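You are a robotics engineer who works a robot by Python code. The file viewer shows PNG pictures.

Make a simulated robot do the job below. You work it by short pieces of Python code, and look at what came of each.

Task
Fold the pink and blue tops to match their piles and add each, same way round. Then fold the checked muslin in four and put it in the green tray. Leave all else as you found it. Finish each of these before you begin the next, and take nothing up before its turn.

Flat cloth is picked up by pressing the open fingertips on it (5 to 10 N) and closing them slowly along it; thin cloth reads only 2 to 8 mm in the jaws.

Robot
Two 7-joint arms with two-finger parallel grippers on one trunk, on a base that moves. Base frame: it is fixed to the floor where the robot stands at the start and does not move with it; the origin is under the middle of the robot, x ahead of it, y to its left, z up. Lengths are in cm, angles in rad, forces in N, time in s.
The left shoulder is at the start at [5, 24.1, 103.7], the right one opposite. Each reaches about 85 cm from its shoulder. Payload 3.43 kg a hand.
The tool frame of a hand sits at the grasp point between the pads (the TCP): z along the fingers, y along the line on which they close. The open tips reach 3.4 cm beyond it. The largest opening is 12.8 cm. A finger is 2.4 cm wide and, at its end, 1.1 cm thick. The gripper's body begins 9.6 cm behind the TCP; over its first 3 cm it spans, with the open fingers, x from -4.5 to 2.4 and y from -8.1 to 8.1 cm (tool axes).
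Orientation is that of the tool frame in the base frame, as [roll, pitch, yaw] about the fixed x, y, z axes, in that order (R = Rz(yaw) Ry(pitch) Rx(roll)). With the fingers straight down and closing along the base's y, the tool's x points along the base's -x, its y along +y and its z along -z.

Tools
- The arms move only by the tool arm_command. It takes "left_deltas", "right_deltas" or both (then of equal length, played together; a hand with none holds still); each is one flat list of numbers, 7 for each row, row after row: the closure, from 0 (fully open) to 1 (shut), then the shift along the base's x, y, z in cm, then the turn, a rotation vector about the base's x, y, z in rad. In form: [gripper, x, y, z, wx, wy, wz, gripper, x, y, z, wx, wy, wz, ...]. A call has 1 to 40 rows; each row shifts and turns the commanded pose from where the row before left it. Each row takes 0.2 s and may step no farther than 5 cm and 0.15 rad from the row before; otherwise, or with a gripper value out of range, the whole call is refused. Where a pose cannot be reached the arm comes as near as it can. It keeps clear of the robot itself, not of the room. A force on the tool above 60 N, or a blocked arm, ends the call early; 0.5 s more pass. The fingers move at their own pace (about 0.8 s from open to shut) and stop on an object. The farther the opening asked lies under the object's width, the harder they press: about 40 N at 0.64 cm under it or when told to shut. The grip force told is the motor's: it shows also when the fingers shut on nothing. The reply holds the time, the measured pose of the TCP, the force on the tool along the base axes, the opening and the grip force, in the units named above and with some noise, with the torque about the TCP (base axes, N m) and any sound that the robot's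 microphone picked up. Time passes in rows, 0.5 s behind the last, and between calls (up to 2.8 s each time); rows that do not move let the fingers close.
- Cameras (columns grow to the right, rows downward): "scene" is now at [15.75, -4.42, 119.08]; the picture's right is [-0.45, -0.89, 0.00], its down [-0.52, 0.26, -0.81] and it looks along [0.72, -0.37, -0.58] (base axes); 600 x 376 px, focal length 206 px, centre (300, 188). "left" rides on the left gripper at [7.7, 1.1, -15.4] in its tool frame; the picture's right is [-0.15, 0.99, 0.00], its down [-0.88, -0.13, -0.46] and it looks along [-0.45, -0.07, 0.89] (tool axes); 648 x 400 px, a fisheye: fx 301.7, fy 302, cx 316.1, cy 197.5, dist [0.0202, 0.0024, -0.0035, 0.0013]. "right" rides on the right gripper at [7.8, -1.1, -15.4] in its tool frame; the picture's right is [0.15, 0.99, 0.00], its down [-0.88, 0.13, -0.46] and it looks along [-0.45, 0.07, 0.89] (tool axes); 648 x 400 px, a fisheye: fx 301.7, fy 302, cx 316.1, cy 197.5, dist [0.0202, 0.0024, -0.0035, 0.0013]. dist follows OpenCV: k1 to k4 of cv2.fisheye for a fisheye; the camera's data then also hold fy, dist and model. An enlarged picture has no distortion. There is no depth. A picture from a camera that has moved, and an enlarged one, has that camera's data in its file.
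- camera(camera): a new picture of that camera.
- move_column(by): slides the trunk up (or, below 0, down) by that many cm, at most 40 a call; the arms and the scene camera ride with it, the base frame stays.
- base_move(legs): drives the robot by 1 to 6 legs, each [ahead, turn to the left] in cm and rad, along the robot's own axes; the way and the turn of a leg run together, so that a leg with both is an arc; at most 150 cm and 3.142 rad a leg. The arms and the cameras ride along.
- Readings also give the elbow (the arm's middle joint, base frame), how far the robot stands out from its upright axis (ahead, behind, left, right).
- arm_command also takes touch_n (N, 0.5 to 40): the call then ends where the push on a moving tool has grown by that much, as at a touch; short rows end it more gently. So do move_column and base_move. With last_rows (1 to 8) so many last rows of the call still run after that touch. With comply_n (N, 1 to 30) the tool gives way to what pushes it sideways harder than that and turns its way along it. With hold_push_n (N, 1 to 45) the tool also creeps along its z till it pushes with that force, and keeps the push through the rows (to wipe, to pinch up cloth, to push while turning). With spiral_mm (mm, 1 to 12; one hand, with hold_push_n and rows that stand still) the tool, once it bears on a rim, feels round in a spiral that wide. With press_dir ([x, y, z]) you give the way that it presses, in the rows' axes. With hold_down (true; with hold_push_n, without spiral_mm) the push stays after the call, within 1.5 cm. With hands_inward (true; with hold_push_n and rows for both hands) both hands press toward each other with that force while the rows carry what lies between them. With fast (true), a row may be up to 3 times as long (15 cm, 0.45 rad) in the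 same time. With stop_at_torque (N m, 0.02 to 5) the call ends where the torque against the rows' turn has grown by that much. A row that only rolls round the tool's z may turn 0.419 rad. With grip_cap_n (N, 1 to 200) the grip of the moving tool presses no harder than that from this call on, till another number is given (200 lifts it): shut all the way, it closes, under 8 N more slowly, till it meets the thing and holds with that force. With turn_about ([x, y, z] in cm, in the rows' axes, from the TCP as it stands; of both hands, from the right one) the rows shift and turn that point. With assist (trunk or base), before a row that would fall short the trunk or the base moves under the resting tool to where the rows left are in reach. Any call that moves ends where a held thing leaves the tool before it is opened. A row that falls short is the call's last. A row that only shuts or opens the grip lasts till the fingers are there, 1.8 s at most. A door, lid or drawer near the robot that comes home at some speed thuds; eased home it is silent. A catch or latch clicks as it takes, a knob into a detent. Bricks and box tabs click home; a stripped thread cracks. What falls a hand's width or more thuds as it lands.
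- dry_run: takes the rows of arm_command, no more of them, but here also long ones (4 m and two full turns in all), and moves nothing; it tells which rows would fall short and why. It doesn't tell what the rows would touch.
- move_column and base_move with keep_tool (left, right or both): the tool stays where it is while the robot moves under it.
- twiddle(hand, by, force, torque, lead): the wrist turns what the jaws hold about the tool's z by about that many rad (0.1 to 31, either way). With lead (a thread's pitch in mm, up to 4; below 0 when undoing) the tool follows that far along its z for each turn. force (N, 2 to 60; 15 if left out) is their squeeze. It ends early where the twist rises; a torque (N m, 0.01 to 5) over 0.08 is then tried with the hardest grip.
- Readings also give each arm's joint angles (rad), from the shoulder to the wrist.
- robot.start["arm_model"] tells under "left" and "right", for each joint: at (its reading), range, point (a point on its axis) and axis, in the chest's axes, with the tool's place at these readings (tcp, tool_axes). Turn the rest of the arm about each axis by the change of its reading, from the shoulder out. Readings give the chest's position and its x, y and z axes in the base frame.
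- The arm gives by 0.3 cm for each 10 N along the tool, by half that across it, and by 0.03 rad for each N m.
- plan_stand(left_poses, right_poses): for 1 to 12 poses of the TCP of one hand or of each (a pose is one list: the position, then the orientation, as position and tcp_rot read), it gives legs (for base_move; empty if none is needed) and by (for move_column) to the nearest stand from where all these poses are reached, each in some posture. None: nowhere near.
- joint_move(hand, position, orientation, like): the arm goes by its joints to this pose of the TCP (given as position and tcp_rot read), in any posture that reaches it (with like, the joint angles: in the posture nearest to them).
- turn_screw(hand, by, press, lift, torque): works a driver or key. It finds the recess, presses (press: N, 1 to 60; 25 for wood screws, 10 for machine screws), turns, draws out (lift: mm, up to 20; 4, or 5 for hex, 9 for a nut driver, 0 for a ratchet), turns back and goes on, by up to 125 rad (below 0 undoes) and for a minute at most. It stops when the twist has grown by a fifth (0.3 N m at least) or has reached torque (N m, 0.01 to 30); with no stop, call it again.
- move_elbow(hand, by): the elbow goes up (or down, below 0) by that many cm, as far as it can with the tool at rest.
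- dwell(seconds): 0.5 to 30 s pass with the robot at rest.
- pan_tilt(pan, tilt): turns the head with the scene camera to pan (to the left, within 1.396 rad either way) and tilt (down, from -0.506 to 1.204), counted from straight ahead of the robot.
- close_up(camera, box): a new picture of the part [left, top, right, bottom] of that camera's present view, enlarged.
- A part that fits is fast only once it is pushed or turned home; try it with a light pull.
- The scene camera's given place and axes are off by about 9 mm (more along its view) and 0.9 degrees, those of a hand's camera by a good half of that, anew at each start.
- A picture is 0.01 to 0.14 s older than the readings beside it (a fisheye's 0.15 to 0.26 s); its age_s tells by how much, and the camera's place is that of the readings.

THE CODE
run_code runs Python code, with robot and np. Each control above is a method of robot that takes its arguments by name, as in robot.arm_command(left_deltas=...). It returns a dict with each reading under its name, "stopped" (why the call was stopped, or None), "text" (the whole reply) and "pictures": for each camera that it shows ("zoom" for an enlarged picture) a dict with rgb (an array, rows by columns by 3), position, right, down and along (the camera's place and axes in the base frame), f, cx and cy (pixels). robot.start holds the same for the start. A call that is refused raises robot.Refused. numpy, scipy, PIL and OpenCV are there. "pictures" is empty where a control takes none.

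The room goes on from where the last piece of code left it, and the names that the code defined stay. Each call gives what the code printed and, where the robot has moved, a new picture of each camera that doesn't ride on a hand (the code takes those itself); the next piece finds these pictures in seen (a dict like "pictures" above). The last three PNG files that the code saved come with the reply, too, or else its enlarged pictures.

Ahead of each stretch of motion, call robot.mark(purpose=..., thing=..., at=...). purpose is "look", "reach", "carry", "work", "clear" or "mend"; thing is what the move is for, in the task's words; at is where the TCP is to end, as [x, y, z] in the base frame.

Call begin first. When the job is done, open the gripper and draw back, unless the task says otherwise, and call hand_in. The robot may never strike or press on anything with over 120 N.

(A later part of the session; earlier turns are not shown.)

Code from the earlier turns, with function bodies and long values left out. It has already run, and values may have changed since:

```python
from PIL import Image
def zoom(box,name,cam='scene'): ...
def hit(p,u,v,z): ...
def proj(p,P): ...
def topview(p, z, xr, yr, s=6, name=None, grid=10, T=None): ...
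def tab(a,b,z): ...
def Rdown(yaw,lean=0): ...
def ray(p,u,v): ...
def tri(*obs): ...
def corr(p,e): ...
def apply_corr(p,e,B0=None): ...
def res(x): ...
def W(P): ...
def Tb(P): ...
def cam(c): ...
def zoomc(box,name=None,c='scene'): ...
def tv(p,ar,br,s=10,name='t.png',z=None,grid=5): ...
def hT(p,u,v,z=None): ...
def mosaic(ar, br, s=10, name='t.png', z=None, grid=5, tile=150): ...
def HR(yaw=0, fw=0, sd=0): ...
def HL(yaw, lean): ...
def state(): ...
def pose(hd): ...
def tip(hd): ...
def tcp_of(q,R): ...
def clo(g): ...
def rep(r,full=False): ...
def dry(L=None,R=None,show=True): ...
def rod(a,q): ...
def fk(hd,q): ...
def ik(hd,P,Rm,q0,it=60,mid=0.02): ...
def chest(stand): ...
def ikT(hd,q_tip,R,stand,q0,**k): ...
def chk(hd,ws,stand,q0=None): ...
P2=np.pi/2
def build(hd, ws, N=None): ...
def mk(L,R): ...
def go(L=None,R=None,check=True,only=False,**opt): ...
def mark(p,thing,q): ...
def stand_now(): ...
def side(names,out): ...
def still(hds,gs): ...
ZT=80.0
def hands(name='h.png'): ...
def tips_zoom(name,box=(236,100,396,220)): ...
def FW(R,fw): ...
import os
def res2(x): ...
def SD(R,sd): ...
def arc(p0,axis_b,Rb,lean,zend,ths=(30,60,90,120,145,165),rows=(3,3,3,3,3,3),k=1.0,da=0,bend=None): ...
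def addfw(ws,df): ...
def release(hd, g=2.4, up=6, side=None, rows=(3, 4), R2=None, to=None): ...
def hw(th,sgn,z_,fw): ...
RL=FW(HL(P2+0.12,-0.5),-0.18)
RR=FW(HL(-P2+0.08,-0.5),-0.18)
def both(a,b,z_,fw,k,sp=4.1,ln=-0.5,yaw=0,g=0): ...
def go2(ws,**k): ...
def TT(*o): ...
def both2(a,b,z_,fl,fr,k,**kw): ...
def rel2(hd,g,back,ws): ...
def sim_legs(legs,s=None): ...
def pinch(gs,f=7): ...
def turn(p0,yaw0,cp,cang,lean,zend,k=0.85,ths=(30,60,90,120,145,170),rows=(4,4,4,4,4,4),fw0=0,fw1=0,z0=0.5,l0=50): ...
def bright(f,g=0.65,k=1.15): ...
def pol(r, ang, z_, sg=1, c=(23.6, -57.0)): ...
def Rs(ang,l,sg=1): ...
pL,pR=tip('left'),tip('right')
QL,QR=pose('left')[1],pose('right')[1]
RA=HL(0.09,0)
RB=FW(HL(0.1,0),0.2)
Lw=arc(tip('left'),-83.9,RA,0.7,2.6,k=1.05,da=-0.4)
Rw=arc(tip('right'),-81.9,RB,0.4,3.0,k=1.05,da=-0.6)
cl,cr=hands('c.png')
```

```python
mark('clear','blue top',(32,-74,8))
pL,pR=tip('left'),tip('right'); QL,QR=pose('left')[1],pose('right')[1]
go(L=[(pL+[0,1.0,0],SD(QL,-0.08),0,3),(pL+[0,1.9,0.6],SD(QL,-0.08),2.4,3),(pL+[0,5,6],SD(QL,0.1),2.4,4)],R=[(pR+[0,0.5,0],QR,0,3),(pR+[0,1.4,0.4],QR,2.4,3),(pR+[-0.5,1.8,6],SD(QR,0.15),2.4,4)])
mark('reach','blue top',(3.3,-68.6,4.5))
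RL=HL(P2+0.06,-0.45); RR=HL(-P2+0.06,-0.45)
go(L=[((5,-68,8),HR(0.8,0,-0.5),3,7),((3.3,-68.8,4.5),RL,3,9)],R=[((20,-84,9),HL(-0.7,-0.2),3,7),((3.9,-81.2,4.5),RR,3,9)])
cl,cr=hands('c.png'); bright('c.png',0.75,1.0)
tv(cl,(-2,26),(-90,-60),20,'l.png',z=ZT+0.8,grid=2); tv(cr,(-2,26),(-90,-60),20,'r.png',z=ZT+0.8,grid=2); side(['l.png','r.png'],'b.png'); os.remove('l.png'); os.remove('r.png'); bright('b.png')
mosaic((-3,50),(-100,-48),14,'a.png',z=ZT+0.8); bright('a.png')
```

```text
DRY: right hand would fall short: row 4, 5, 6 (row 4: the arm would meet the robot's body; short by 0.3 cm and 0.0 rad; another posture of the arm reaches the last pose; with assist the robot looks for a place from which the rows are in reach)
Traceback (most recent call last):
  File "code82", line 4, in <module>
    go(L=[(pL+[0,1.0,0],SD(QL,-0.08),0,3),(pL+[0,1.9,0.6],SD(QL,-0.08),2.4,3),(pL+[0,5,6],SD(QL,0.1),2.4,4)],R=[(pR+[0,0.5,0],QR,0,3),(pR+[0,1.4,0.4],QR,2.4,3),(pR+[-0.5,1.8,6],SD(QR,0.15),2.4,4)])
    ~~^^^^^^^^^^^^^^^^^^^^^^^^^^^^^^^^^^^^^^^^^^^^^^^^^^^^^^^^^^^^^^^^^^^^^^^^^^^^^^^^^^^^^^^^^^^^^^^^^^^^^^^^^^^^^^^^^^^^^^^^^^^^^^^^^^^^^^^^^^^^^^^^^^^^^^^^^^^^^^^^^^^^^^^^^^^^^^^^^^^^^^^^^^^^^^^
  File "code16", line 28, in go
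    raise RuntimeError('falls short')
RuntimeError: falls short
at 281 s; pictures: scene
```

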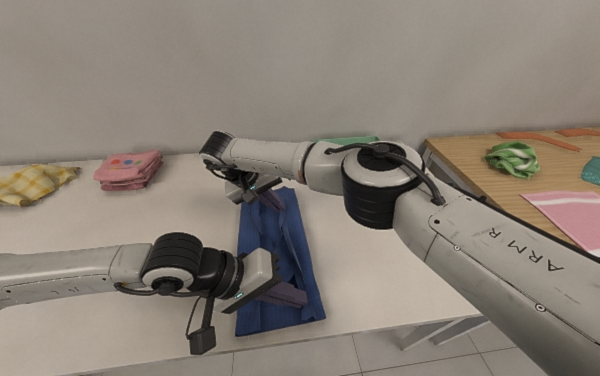

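```python
go(L=[(pL+[0,1.0,0],SD(QL,-0.08),0,3),(pL+[0,1.9,0.6],SD(QL,-0.08),2.4,3),(pL+[0,5,6],SD(QL,0.1),2.4,4)],R=[(pR+[0,0.5,0],SD(QR,0.03),0,3),(pR+[0,1.4,0.4],SD(QR,0.09),2.4,3),(pR+[-0.5,1.8,6],SD(QR,0.25),2.4,4)])
mark('reach','blue top',(3.3,-68.6,4.5))
RL=HL(P2+0.06,-0.45); RR=HL(-P2+0.06,-0.45)
go(L=[((5,-68,8),HR(0.8,0,-0.5),3,7),((3.3,-68.8,4.5),RL,3,9)],R=[((20,-84,9),HL(-0.7,-0.2),3,7),((3.9,-81.2,4.5),RR,3,9)])
cl,cr=hands('c.png'); bright('c.png',0.75,1.0)
tv(cl,(-2,26),(-90,-60),20,'l.png',z=ZT+0.8,grid=2); tv(cr,(-2,26),(-90,-60),20,'r.png',z=ZT+0.8,grid=2); side(['l.png','r.png'],'b.png'); os.remove('l.png'); os.remove('r.png'); bright('b.png')
mosaic((-3,50),(-100,-48),14,'a.png',z=ZT+0.8); bright('a.png')
```

```text
t=283.4 stop=None
 l tip [  6.6 -74.9   8.2] gap 2.44 grip 0 F [-1.0, 0.3, 0.1]
 r tip [ 31.9 -74.9   8.5] gap 2.38 grip 0 F [1.7, -2.9, -0.4] 
  left joints allow a turn about the tool's z of: [1.396, -4.538] right joints allow a turn about the tool's z of: [5.411, -0.698]
t=287.1 stop=None
 l tip [  3.3 -68.8   4.5] gap 3.04 grip 0 F [-0.2, 0.2, -0.9]
 r tip [  3.9 -81.3   4.5] gap 2.97 grip 0 F [0.0, -1.2, -0.6] 
  left joints allow a turn about the tool's z of: [2.967, -2.967] right joints allow a turn about the tool's z of: [3.316, -2.793]
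at 287 s; pictures: scene, c.png, b.png, a.png
```

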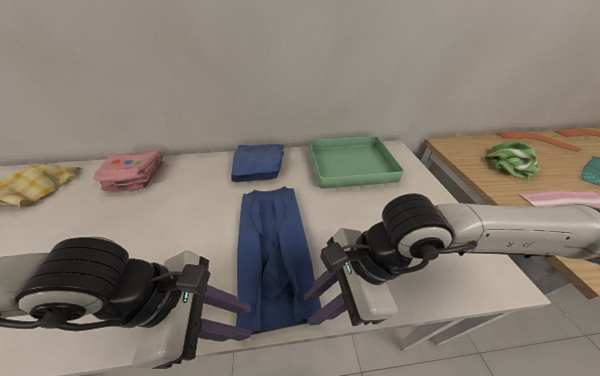

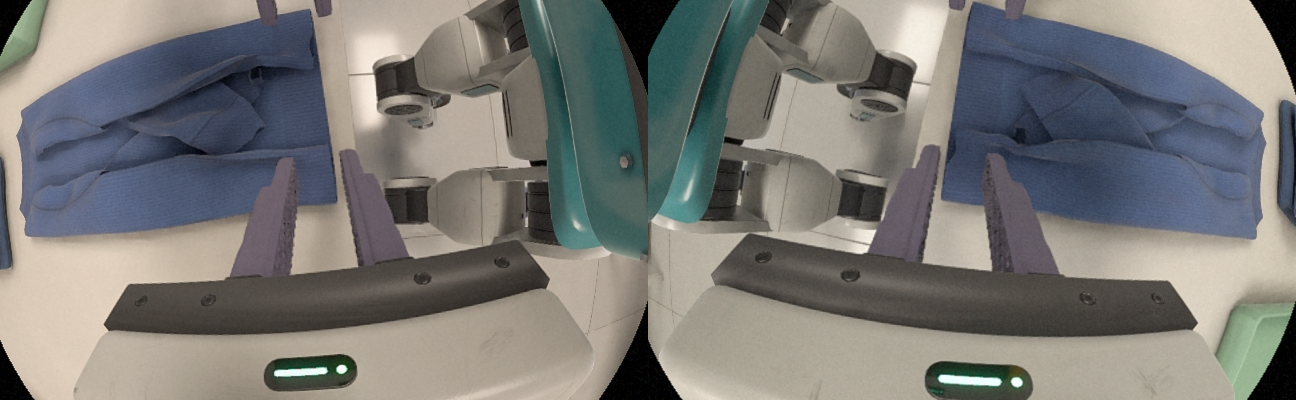

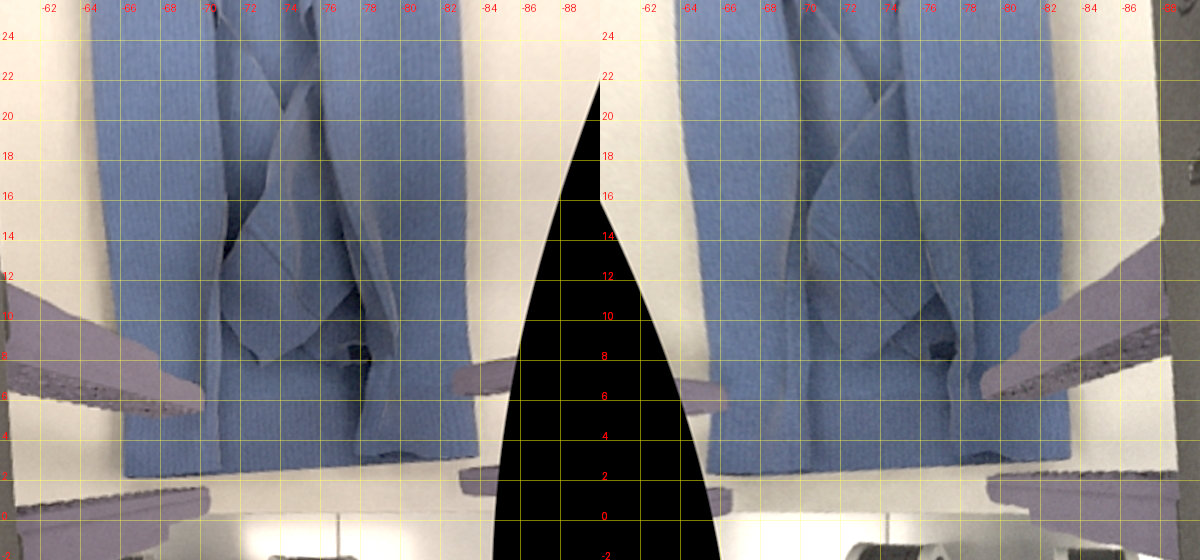

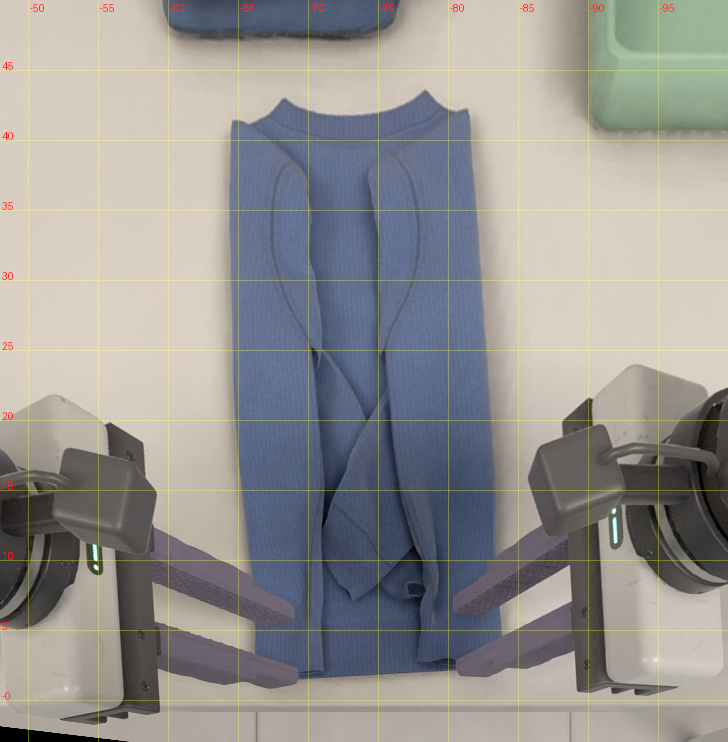

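```python
mark('reach','blue top',(3.55,-68.8,0))
go(L=[((3.55,-68.8,1.1),RL,3,4)],R=[((4.3,-80.7,1.1),RR,3,4)])
mark('work','blue top',(2,-68.8,11))
pinch({'left':3,'right':3},f=8)
def pair(a,b,z_,fw,k,sp,ln,yaw,g=0): return both(a,b,z_,fw,k,sp=sp,ln=ln,yaw=yaw,g=g)
go2([pair(3.4,-74.75,3.5,0.05,3,6.0,-0.45,0.06),pair(1.8,-74.85,11,0.12,6,6.0,-0.45,0.06)])
cl,cr=hands('c.png'); bright('c.png',0.75,1.0)
mosaic((-3,50),(-100,-48),14,'a.png',z=ZT+0.6); bright('a.png')
```

```text
t=288.3 stop=None
 l tip [  3.6 -68.9   1.1] gap 3.04 grip 0 F [-1.0, -0.5, -0.4]
 r tip [  4.3 -80.6   1.1] gap 2.97 grip 0 F [-1.1, -0.8, 0.5] 
  left joints allow a turn about the tool's z of: [3.491, -3.142] right joints allow a turn about the tool's z of: [3.316, -2.793]
t=295.2 stop=None
 l tip [  3.7 -68.9   0.8] gap 0.53 grip 7 F [1.8, -0.3, 8.0]
 r tip [  4.4 -80.6   0.8] gap 0.43 grip 6 F [0.4, -0.9, 8.2] 
  left joints allow a turn about the tool's z of: [3.491, -3.142] right joints allow a turn about the tool's z of: [3.316, -2.793]
DRY: left hand would fall short: row 5, 6, 7, 8, 9 (row 5: joint 4 at its end (1 is at the shoulder); short by 0.9 cm and 0.017 rad; the last pose is in reach with the trunk moved by -15.0 cm; with assist the robot looks for a place from which the rows are in reach)
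right hand would fall short: row 9 (row 9: joint 4 at its end (1 is at the shoulder); short by 1.5 cm and 0.017 rad; the last pose is in reach with the trunk moved by 5.0 cm; with assist the robot looks for a place from which the rows are in reach)
Traceback (most recent call last):
  File "code84", line 7, in <module>
    go2([pair(3.4,-74.75,3.5,0.05,3,6.0,-0.45,0.06),pair(1.8,-74.85,11,0.12,6,6.0,-0.45,0.06)])
    ~~~^^^^^^^^^^^^^^^^^^^^^^^^^^^^^^^^^^^^^^^^^^^^^^^^^^^^^^^^^^^^^^^^^^^^^^^^^^^^^^^^^^^^^^^^
  File "code52", line 8, in go2
    def go2(ws,**k): return go(L=[w[0] for w in ws],R=[w[1] for w in ws],**k)
                            ~~^^^^^^^^^^^^^^^^^^^^^^^^^^^^^^^^^^^^^^^^^^^^^^^
  File "code16", line 28, in go
    raise RuntimeError('falls short')
RuntimeError: falls short
at 295 s; pictures: scene
```

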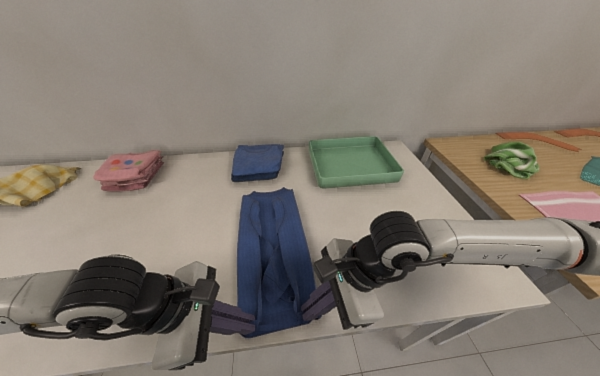

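```python
go2([pair(3.6,-74.75,3.5,0.0,3,6.0,-0.45,0.06),pair(2.5,-74.8,12,-0.04,6,6.0,-0.45,0.06)])
cl,cr=hands('c.png'); bright('c.png',0.75,1.0)
mosaic((-3,50),(-100,-48),14,'a.png',z=ZT+0.6); bright('a.png')
```

```text
t=297.5 stop=None
 l tip [  2.  -68.7  11.7] gap 0.49 grip 5 F [-0.7, -0.9, -0.6]
 r tip [  2.7 -80.9  11.6] gap 0.26 grip 40 F [-0.2, -0.4, -0.8] 
  left joints allow a turn about the tool's z of: [2.967, -2.967] right joints allow a turn about the tool's z of: [3.142, -2.793]
at 298 s; pictures: scene, c.png, a.png
```

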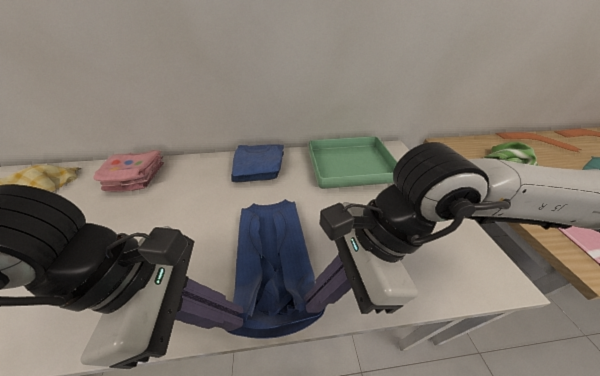

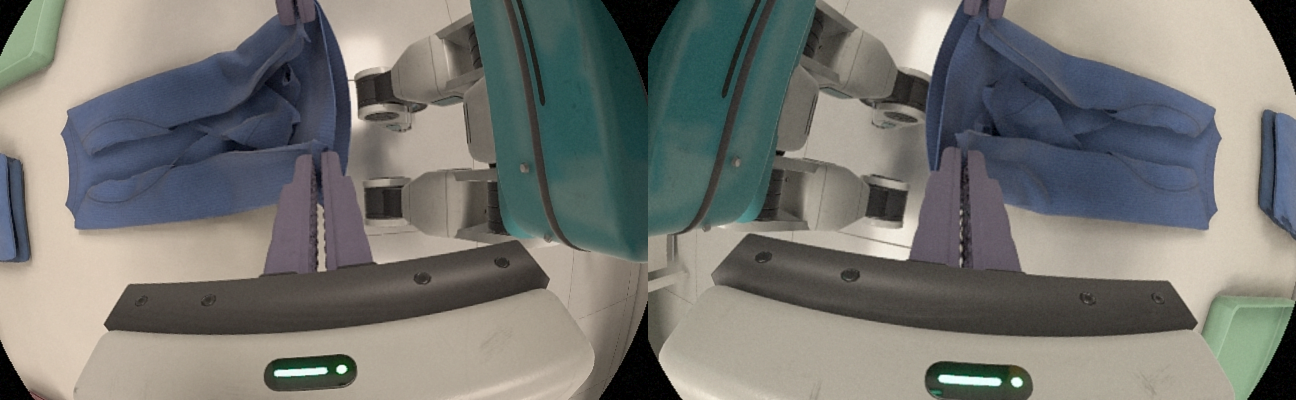

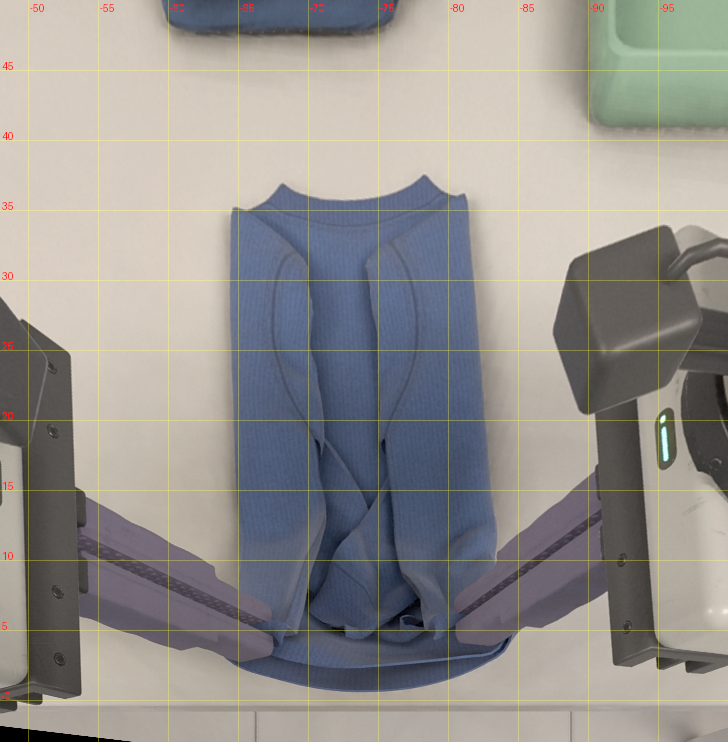

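```python
mark('work','blue top',(35,-67,3.5))
rep(robot.base_move(legs=[[7,0]])); print(stand_now())
cb=lambda a:-73.0+(a-37)*0.06
spec=[(17,16,-0.08,3),(26,14.5,-0.2,3),(32.5,9,-0.3,3),(35.2,4,-0.33,4)]
go2([pair(a,cb(a),z_,fw,k,6.0,-0.45,0.06) for a,z_,fw,k in spec])
cl,cr=hands('c.png'); bright('c.png',0.75,1.0)
mosaic((-3,50),(-100,-48),14,'a.png',z=ZT+1.5); bright('a.png')
```

```text
t=298.9 stop=None
 l tip [  9.  -68.9  11.6] gap 0.49 grip 6 F [-0.2, -0.1, -0.2]
 r tip [  9.7 -81.   11.6] gap 0.26 grip 40 F [-0.6, -0.8, -1.5]
(np.float64(-18.48064908562048), np.float64(-75.50532702646983), -0.016000000000000014, np.float64(115.87))
t=302.0 stop=None
 l tip [ 34.8 -67.2   4. ] gap 0.49 grip 5 F [-0.2, 0.4, -0.4]
 r tip [ 35.5 -79.1   4. ] gap 0.26 grip 40 F [-0.9, -0.7, 0.1] 
  left joints allow a turn about the tool's z of: [2.094, -4.014] right joints allow a turn about the tool's z of: [4.189, -1.92]
at 302 s; pictures: scene, c.png, a.png
```

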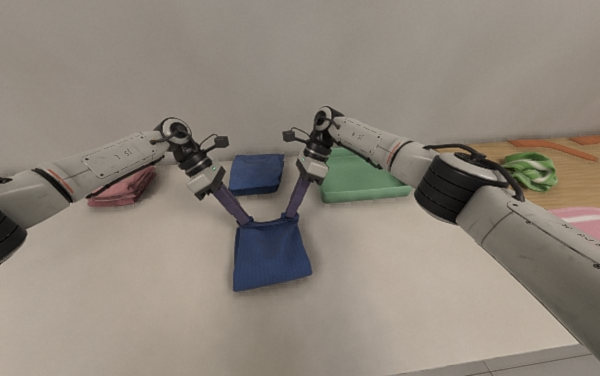

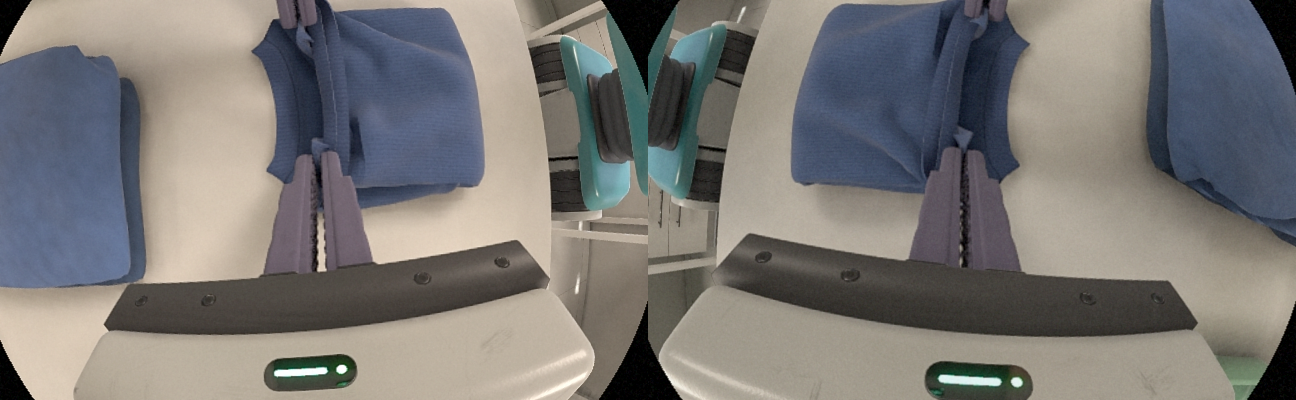

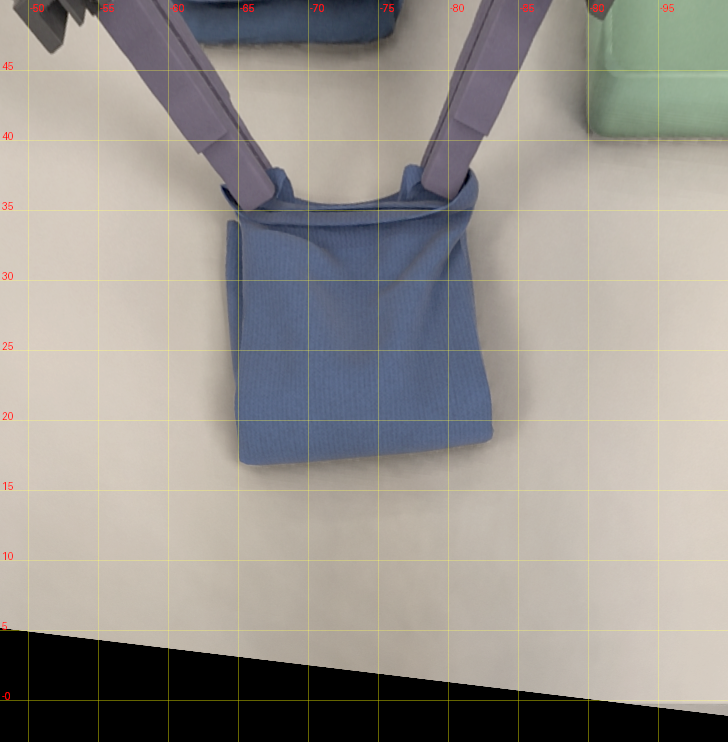

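```python
a=zoomc([230,0,450,220],None,'left'); b=zoomc([180,0,400,220],None,'right'); Image.fromarray(np.hstack([a['rgb'],b['rgb']])).save('b.png'); bright('b.png')
zoomc([220,195,330,264],'a.png'); bright('a.png')
```

```text
at 302 s; pictures: b.png, a.png
```

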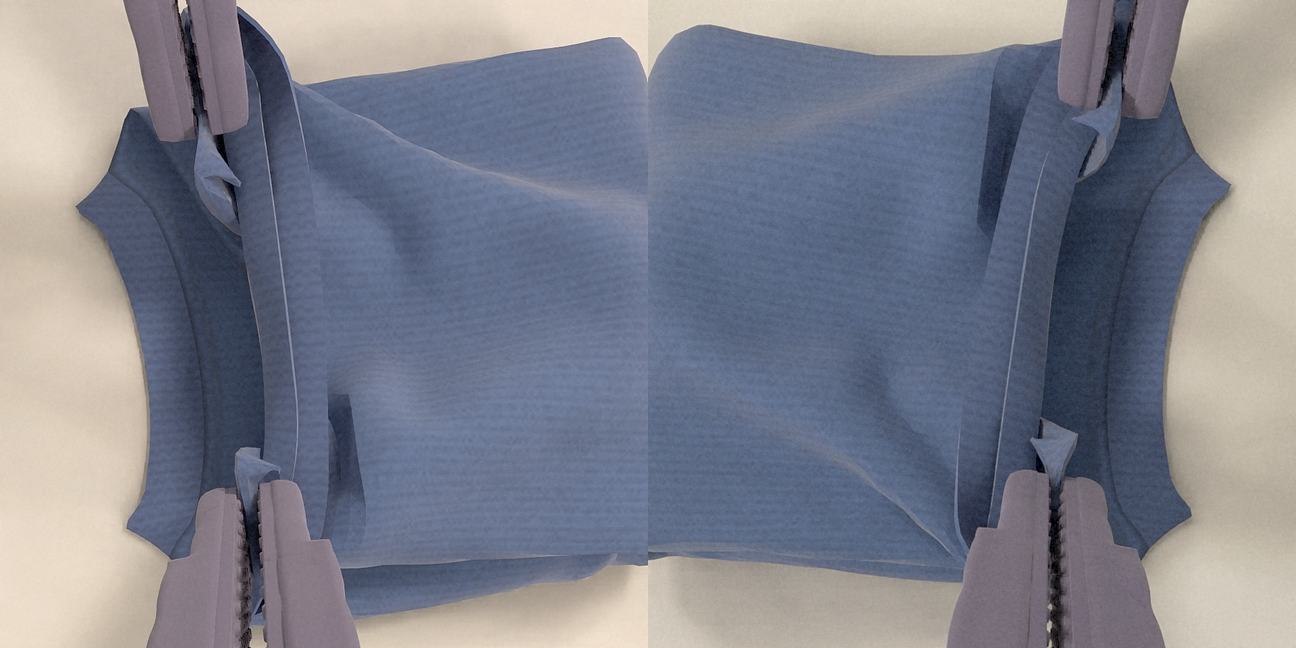

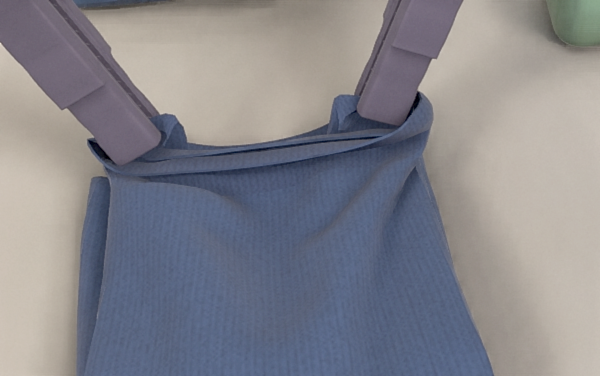

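```python
mark('clear','blue top',(39,-64,9))
go2([pair(36.1,cb(36),3.7,-0.3,3,6.0,-0.45,0.06,g=2.0),pair(39,cb(39),5,-0.12,4,6.2,-0.45,0.06,g=2.0),pair(39,cb(39),10,0,4,9,-0.45,0.06,g=2.0)])
cl,cr=hands('c.png'); bright('c.png',0.75,1.0)
mosaic((8,46),(-92,-54),20,'a.png',z=ZT+2,grid=2); bright('a.png')
```

```text
t=304.9 stop=None
 l tip [ 38.5 -63.8  10. ] gap 1.98 grip 0 F [-0.8, 0.0, -1.4]
 r tip [ 39.6 -81.9  10.1] gap 1.98 grip 0 F [-1.1, -0.2, -1.7] 
  left joints allow a turn about the tool's z of: [2.094, -4.189] right joints allow a turn about the tool's z of: [4.014, -1.92]
at 305 s; pictures: scene, c.png, a.png
```

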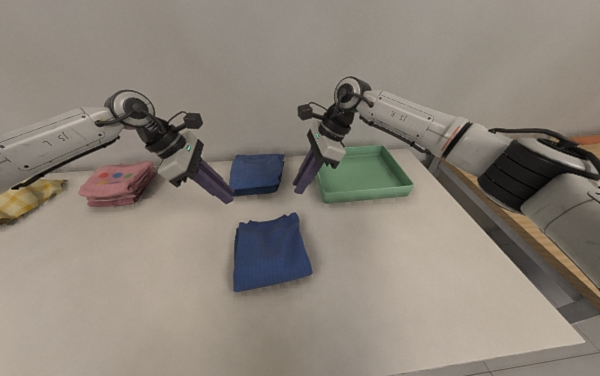

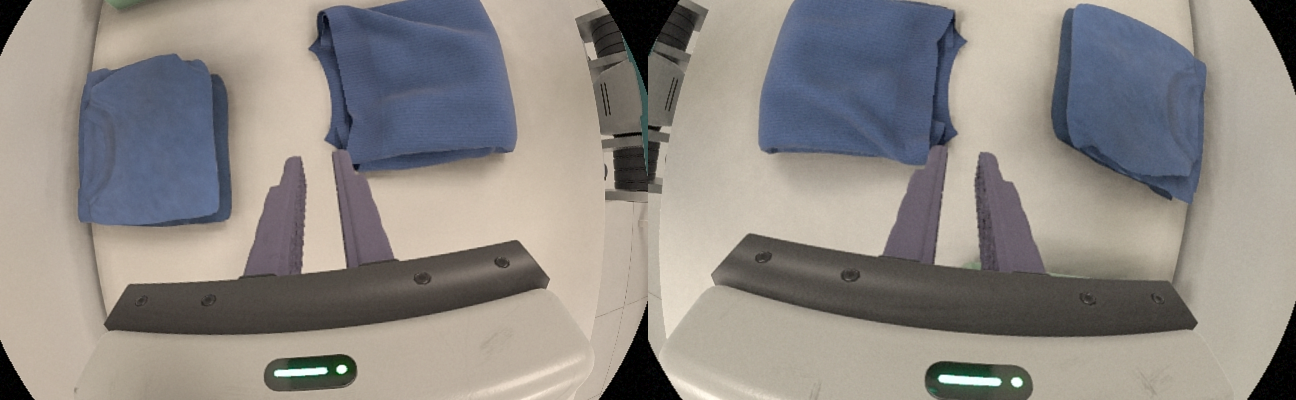

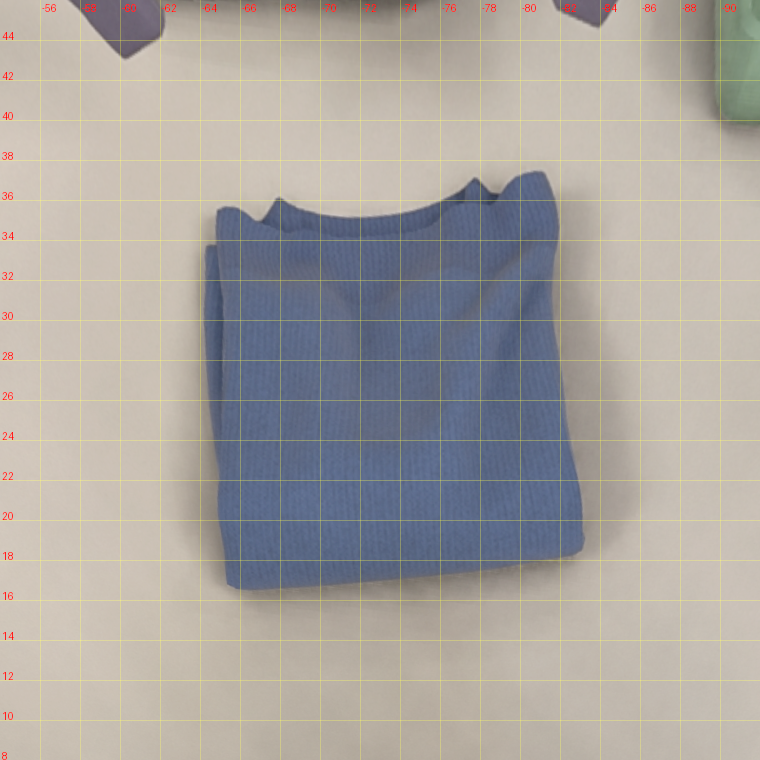

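```python
mark('work','blue top',(27,-73.6,1))
go(L=[((32,-68,10),HL(0.8,-0.2),9,7),((27,-73.6,6),HL(0.08,0),12.0,7),((27,-73.6,1.4),HL(0.08,0),12.0,4)],
   R=[((35,-92,12),HL(-P2,-0.45),3,7),((32,-97,12),HL(-P2,-0.45),3,7),((32,-97,12),HL(-P2,-0.45),3,4)])
rep(robot.arm_command(**still(['left'],[12.0]*4),hold_push_n=7,press_dir=[0,0,-1]))
z0=tip('left')[2]
go(L=[((27,-73.0,z0),HL(0.78,0),12.0,7)],hold_push_n=7,press_dir=[0,0,-1])
cl,cr=hands('c.png'); bright('c.png',0.75,1.0)
mosaic((8,46),(-92,-54),16,'a.png',z=ZT+2,grid=2); bright('a.png')
```

```text
t=308.9 stop=None
 l tip [ 27.  -73.6   1.5] gap 11.98 grip 0 F [-0.2, -0.4, 3.0]
 r tip [ 32.  -96.9  12. ] gap 2.97 grip 0 F [0.5, 0.5, -0.1] 
  left joints allow a turn about the tool's z of: [1.222, -4.887] right joints allow a turn about the tool's z of: [4.014, -1.92]
t=310.2 stop=None
 l tip [ 26.9 -73.6   1.3] gap 11.98 grip 0 F [-0.1, -0.3, 5.2]
 r tip [ 32.  -96.9  12. ] gap 2.97 grip 0 F [0.5, 0.4, -0.1] 
  left joints allow a turn about the tool's z of: [1.222, -5.061]
t=312.1 stop=None
 l tip [ 27.1 -73.    1.1] gap 11.98 grip 0 F [-0.4, 0.2, 6.0]
 r tip [ 32.  -96.9  12. ] gap 2.97 grip 0 F [0.6, 0.1, -0.3] 
  left joints allow a turn about the tool's z of: [1.92, -4.363]
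at 313 s; pictures: scene, c.png, a.png
```

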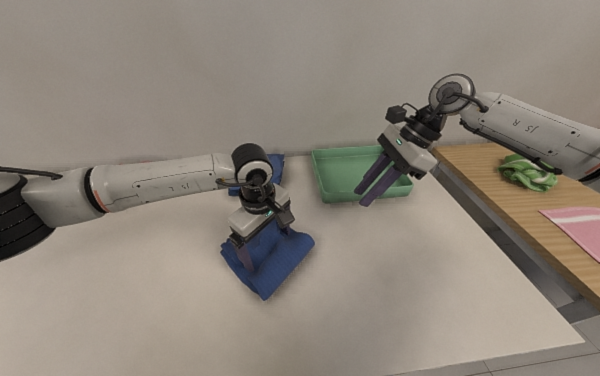

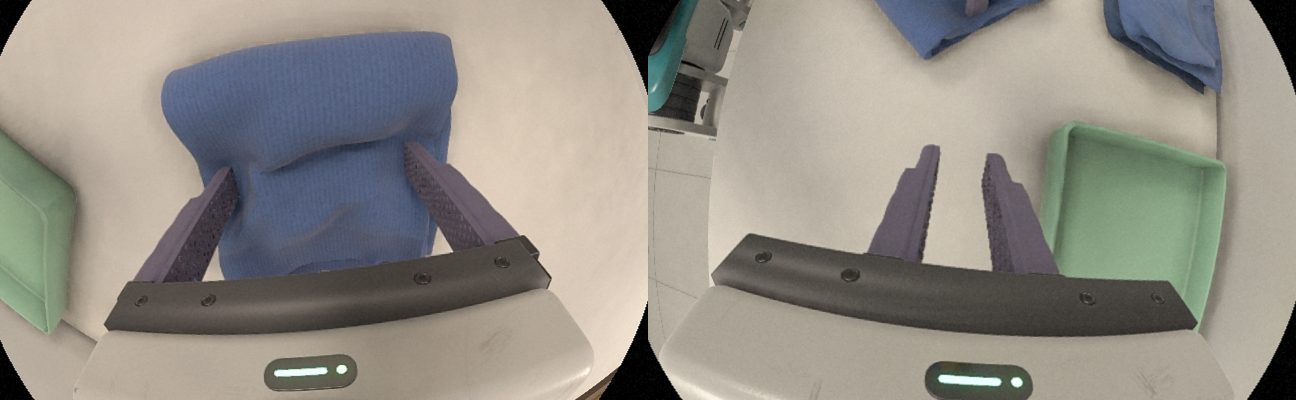

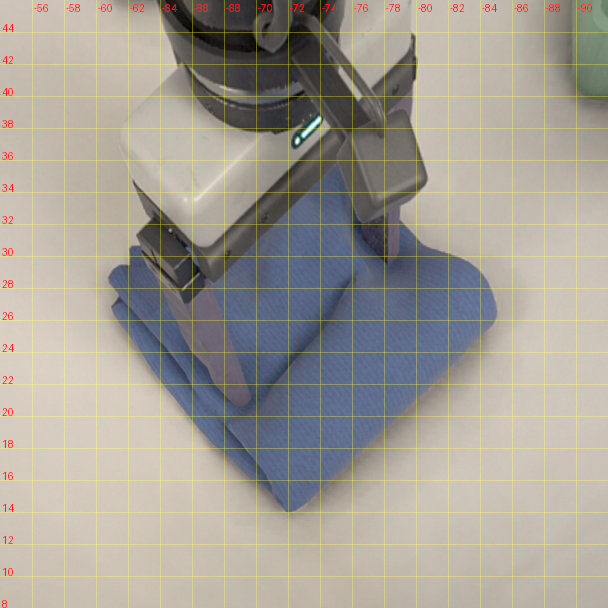

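```python
mark('work','blue top',(25,-70.5,1))
z0=tip('left')[2]
go(L=[((26,-71.7,z0),HL(1.95,0),12.0,11),((25,-70.5,z0),HL(np.pi-0.01,0),12.0,11)],hold_push_n=6,press_dir=[0,0,-1])
mark('clear','blue top',(30,-62,9))
go(L=[((25,-70.5,6.5),HL(np.pi-0.01,0),12.0,4),((30,-63,10),HL(2.2,-0.25),6,8),((33.5,-63,9),HL(P2,-0.45),3.5,6)],
   R=[((32,-96,12),HL(-P2,-0.45),3,4),((33,-88,11),HL(-P2,-0.45),3.5,8),((33.5,-78,9),HL(-P2,-0.45),3.5,6)])
cl,cr=hands('c.png'); bright('c.png',0.75,1.0)
tv(cl,(10,42),(-86,-56),20,'l.png',z=ZT+1.5,grid=2); tv(cr,(10,42),(-86,-56),20,'r.png',z=ZT+1.5,grid=2); side(['l.png','r.png'],'b.png'); os.remove('l.png'); os.remove('r.png'); bright('b.png')
mosaic((8,46),(-92,-54),16,'a.png',z=ZT+2,grid=2); bright('a.png')
```

```text
t=318.1 stop=None
 l tip [ 25.  -70.5   1.1] gap 11.98 grip 0 F [0.3, -2.3, 6.5]
 r tip [ 32.  -96.9  12. ] gap 2.97 grip 0 F [0.5, -0.3, -0.6] 
  left joints allow a turn about the tool's z of: [4.363, -1.92]
t=322.3 stop=None
 l tip [ 33.5 -63.    8.7] gap 3.46 grip 0 F [-1.2, -0.1, -0.2]
 r tip [ 33.5 -78.    9. ] gap 3.27 grip 0 F [-0.8, -3.0, 0.1] 
  left joints allow a turn about the tool's z of: [2.094, -3.84] right joints allow a turn about the tool's z of: [3.665, -2.269]
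at 322 s; pictures: scene, c.png, b.png, a.png
```

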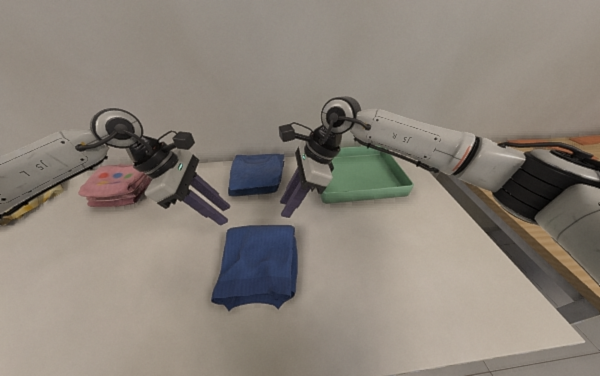

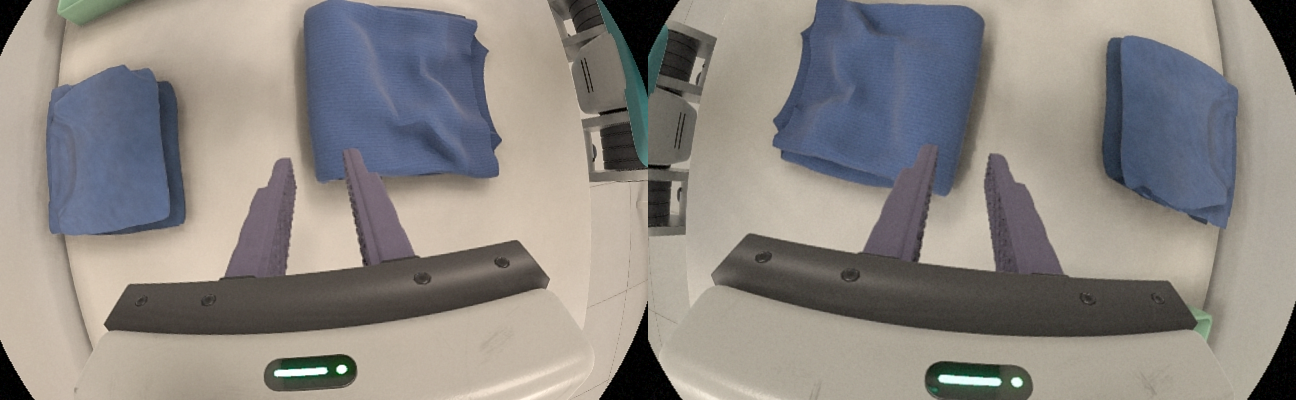

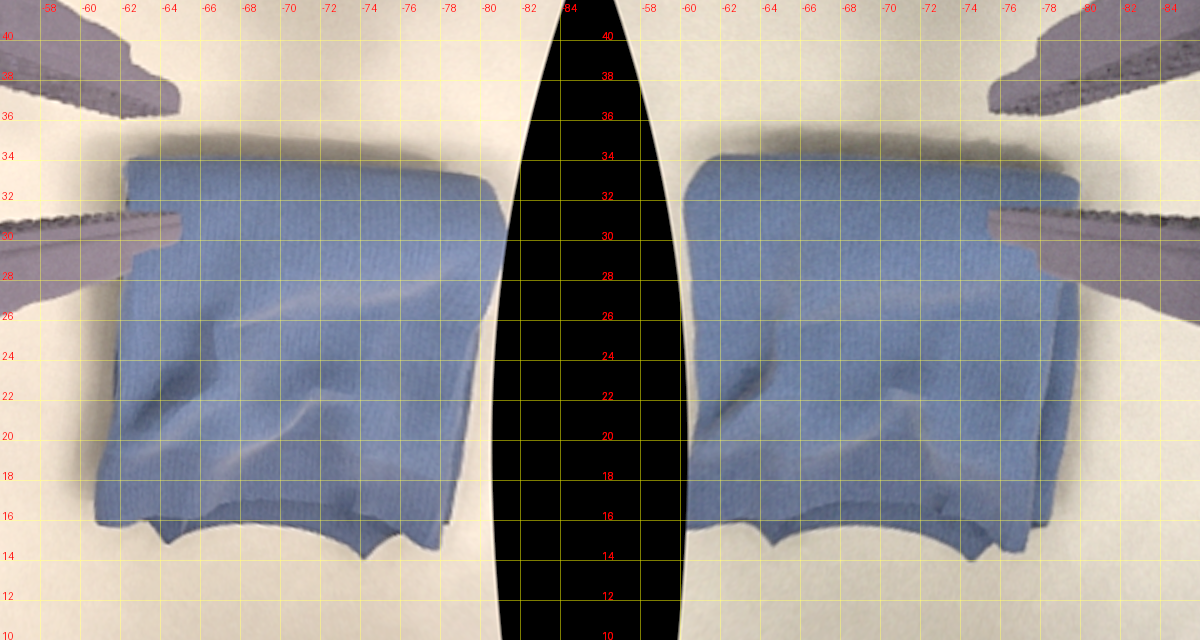

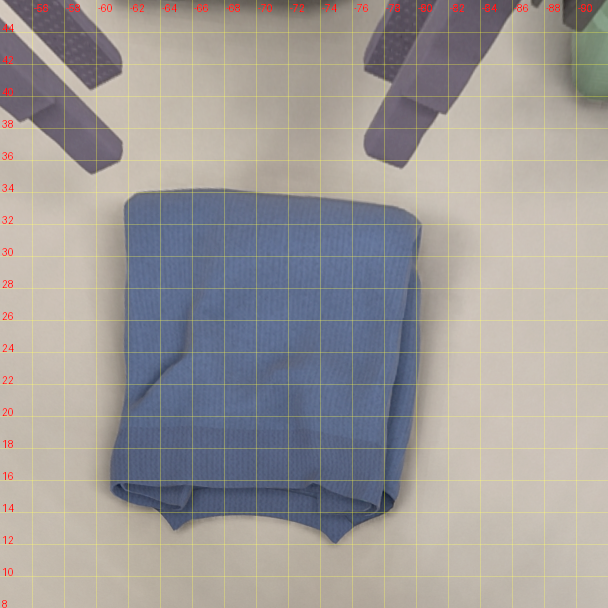

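```python
mark('reach','blue top',(32.7,-65.3,1.5))
go2([pair(32.7,-70.9,5,-0.28,4,5.6,-0.45,-0.06,g=3.7),pair(32.4,-70.9,1.7,-0.28,4,5.6,-0.45,-0.06,g=3.7)])
mark('carry','blue top',(32.7,-65.3,1.5))
pinch({'left':3.7,'right':3.7},f=9)
tips_zoom('b.png',(166,0,466,300)); bright('b.png'); mosaic((8,46),(-92,-54),16,'a.png',z=ZT+2,grid=2); bright('a.png')
```

```text
t=324.4 stop=None
 l tip [ 32.7 -65.3   1.8] gap 3.76 grip 0 F [0.1, 0.4, 3.2]
 r tip [ 32.1 -76.5   1.8] gap 3.70 grip 0 F [-0.7, -1.1, 3.2] 
  left joints allow a turn about the tool's z of: [1.92, -4.014] right joints allow a turn about the tool's z of: [3.84, -2.269]
t=327.6 stop=None
 l tip [ 32.6 -65.4   1.7] gap 1.09 grip 38 F [-1.4, -0.7, 10.3]
 r tip [ 32.  -76.4   1.6] gap 0.99 grip 36 F [-1.3, -0.4, 9.4] 
  left joints allow a turn about the tool's z of: [1.92, -4.014] right joints allow a turn about the tool's z of: [3.84, -2.094]
at 328 s; pictures: scene, b.png, a.png
```

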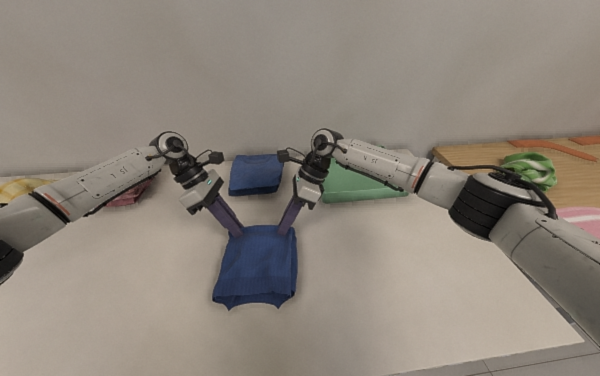

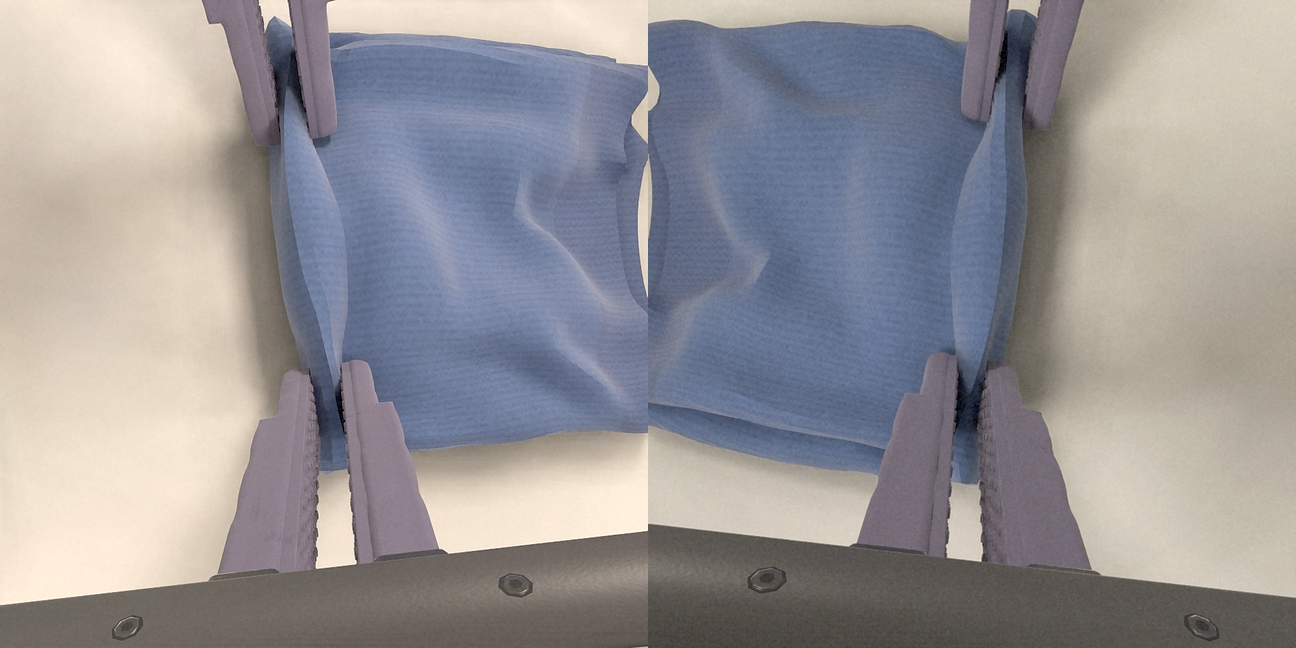

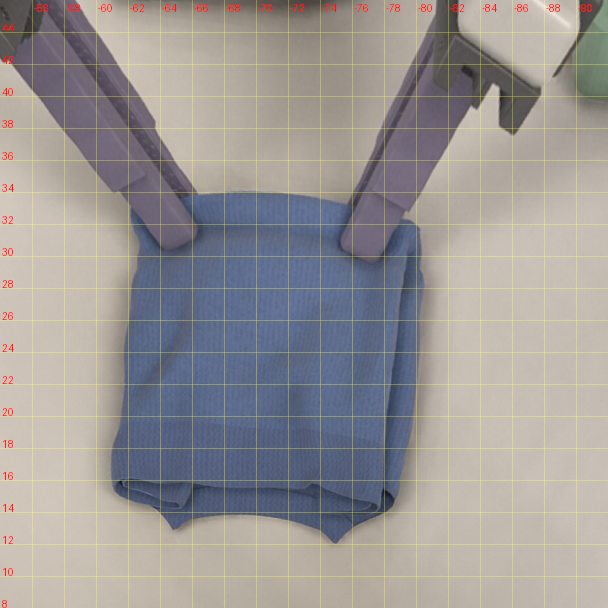

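```python
mark('carry','blue top',(60,-63.5,28))
pr_=lambda a,b,z_,fw,k,yaw=0,g=0: pair(a,b,z_,fw,k,5.55,-0.45,yaw,g)
go2([pr_(31.5,-70.9,5.5,-0.35,4,-0.06),pr_(28.5,-70.6,15,-0.2,5,-0.04),pr_(30,-70,24,0.1,5,0),pr_(44,-69.4,28.5,0.6,8),pr_(58,-69,28.5,1.0,8)])
cl,cr=hands('c.png'); bright('c.png',0.75,1.0); p=cam('scene'); uu,vv,_=proj(p,W([58,-69,ZT+12])); zoomc([uu-85,vv-53,uu+85,vv+53],'a.png'); bright('a.png')
```

```text
t=334.2 stop=None
 l tip [ 58.1 -63.4  27.9] gap 0.99 grip 35 F [-0.9, -2.0, -1.7]
 r tip [ 58.2 -74.6  28. ] gap 0.86 grip 31 F [-3.3, -1.9, -1.8] 
  left joints allow a turn about the tool's z of: [1.92, -4.712] right joints allow a turn about the tool's z of: [4.363, -2.269]
at 337 s; pictures: scene, c.png, a.png
```

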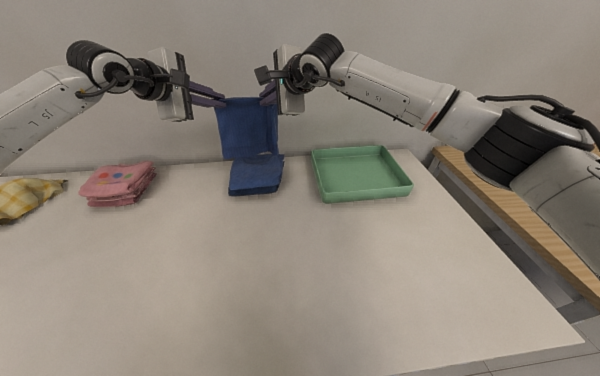

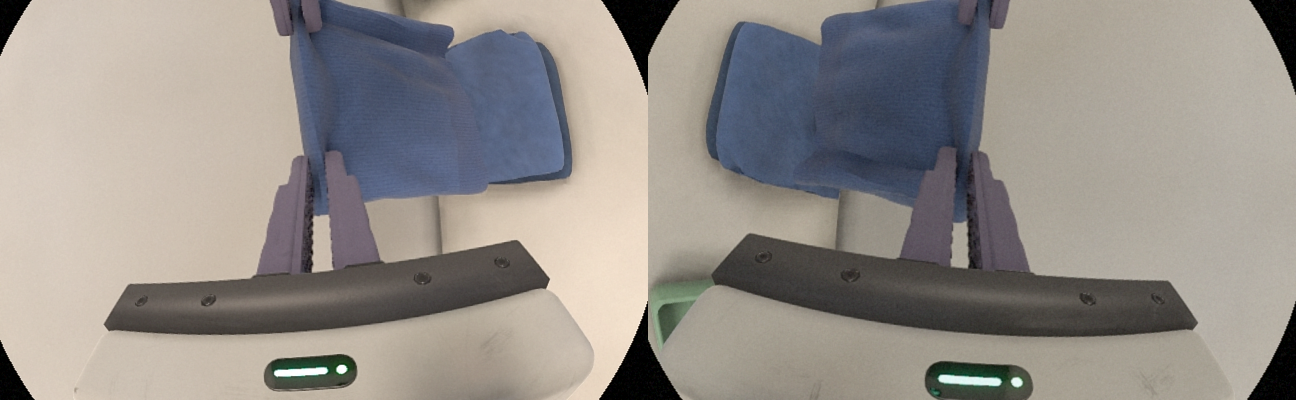

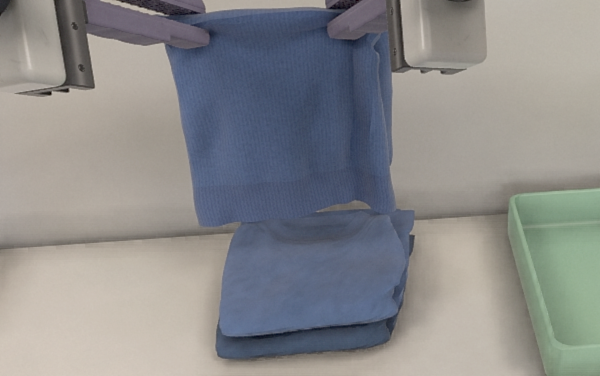

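```python
for nm,a_,b_ in [('hemL',(487,190),(176,17)),('hemR',(452,28),(149,168)),('pileL',(562,170),(94,24)),('pileR',(535,38),(70,155))]:
    print(nm,TT((cl,*a_),(cr,*b_)))
a=zoomc([340,0,580,240],None,'left'); b=zoomc([40,0,280,240],None,'right'); Image.fromarray(np.hstack([a['rgb'],b['rgb']])).save('b.png'); bright('b.png')
```

```text
hemL (array([ 55. , -59.9,  11. ]), [0.08, 0.08])
hemR (array([ 54.3, -75.8,  13.3]), [0.13, 0.13])
pileL (array([ 48.8, -60.9,   3.8]), [0.19, 0.19])
pileR (array([ 49.1, -75.4,   4. ]), [0.18, 0.18])
at 337 s; pictures: b.png
```

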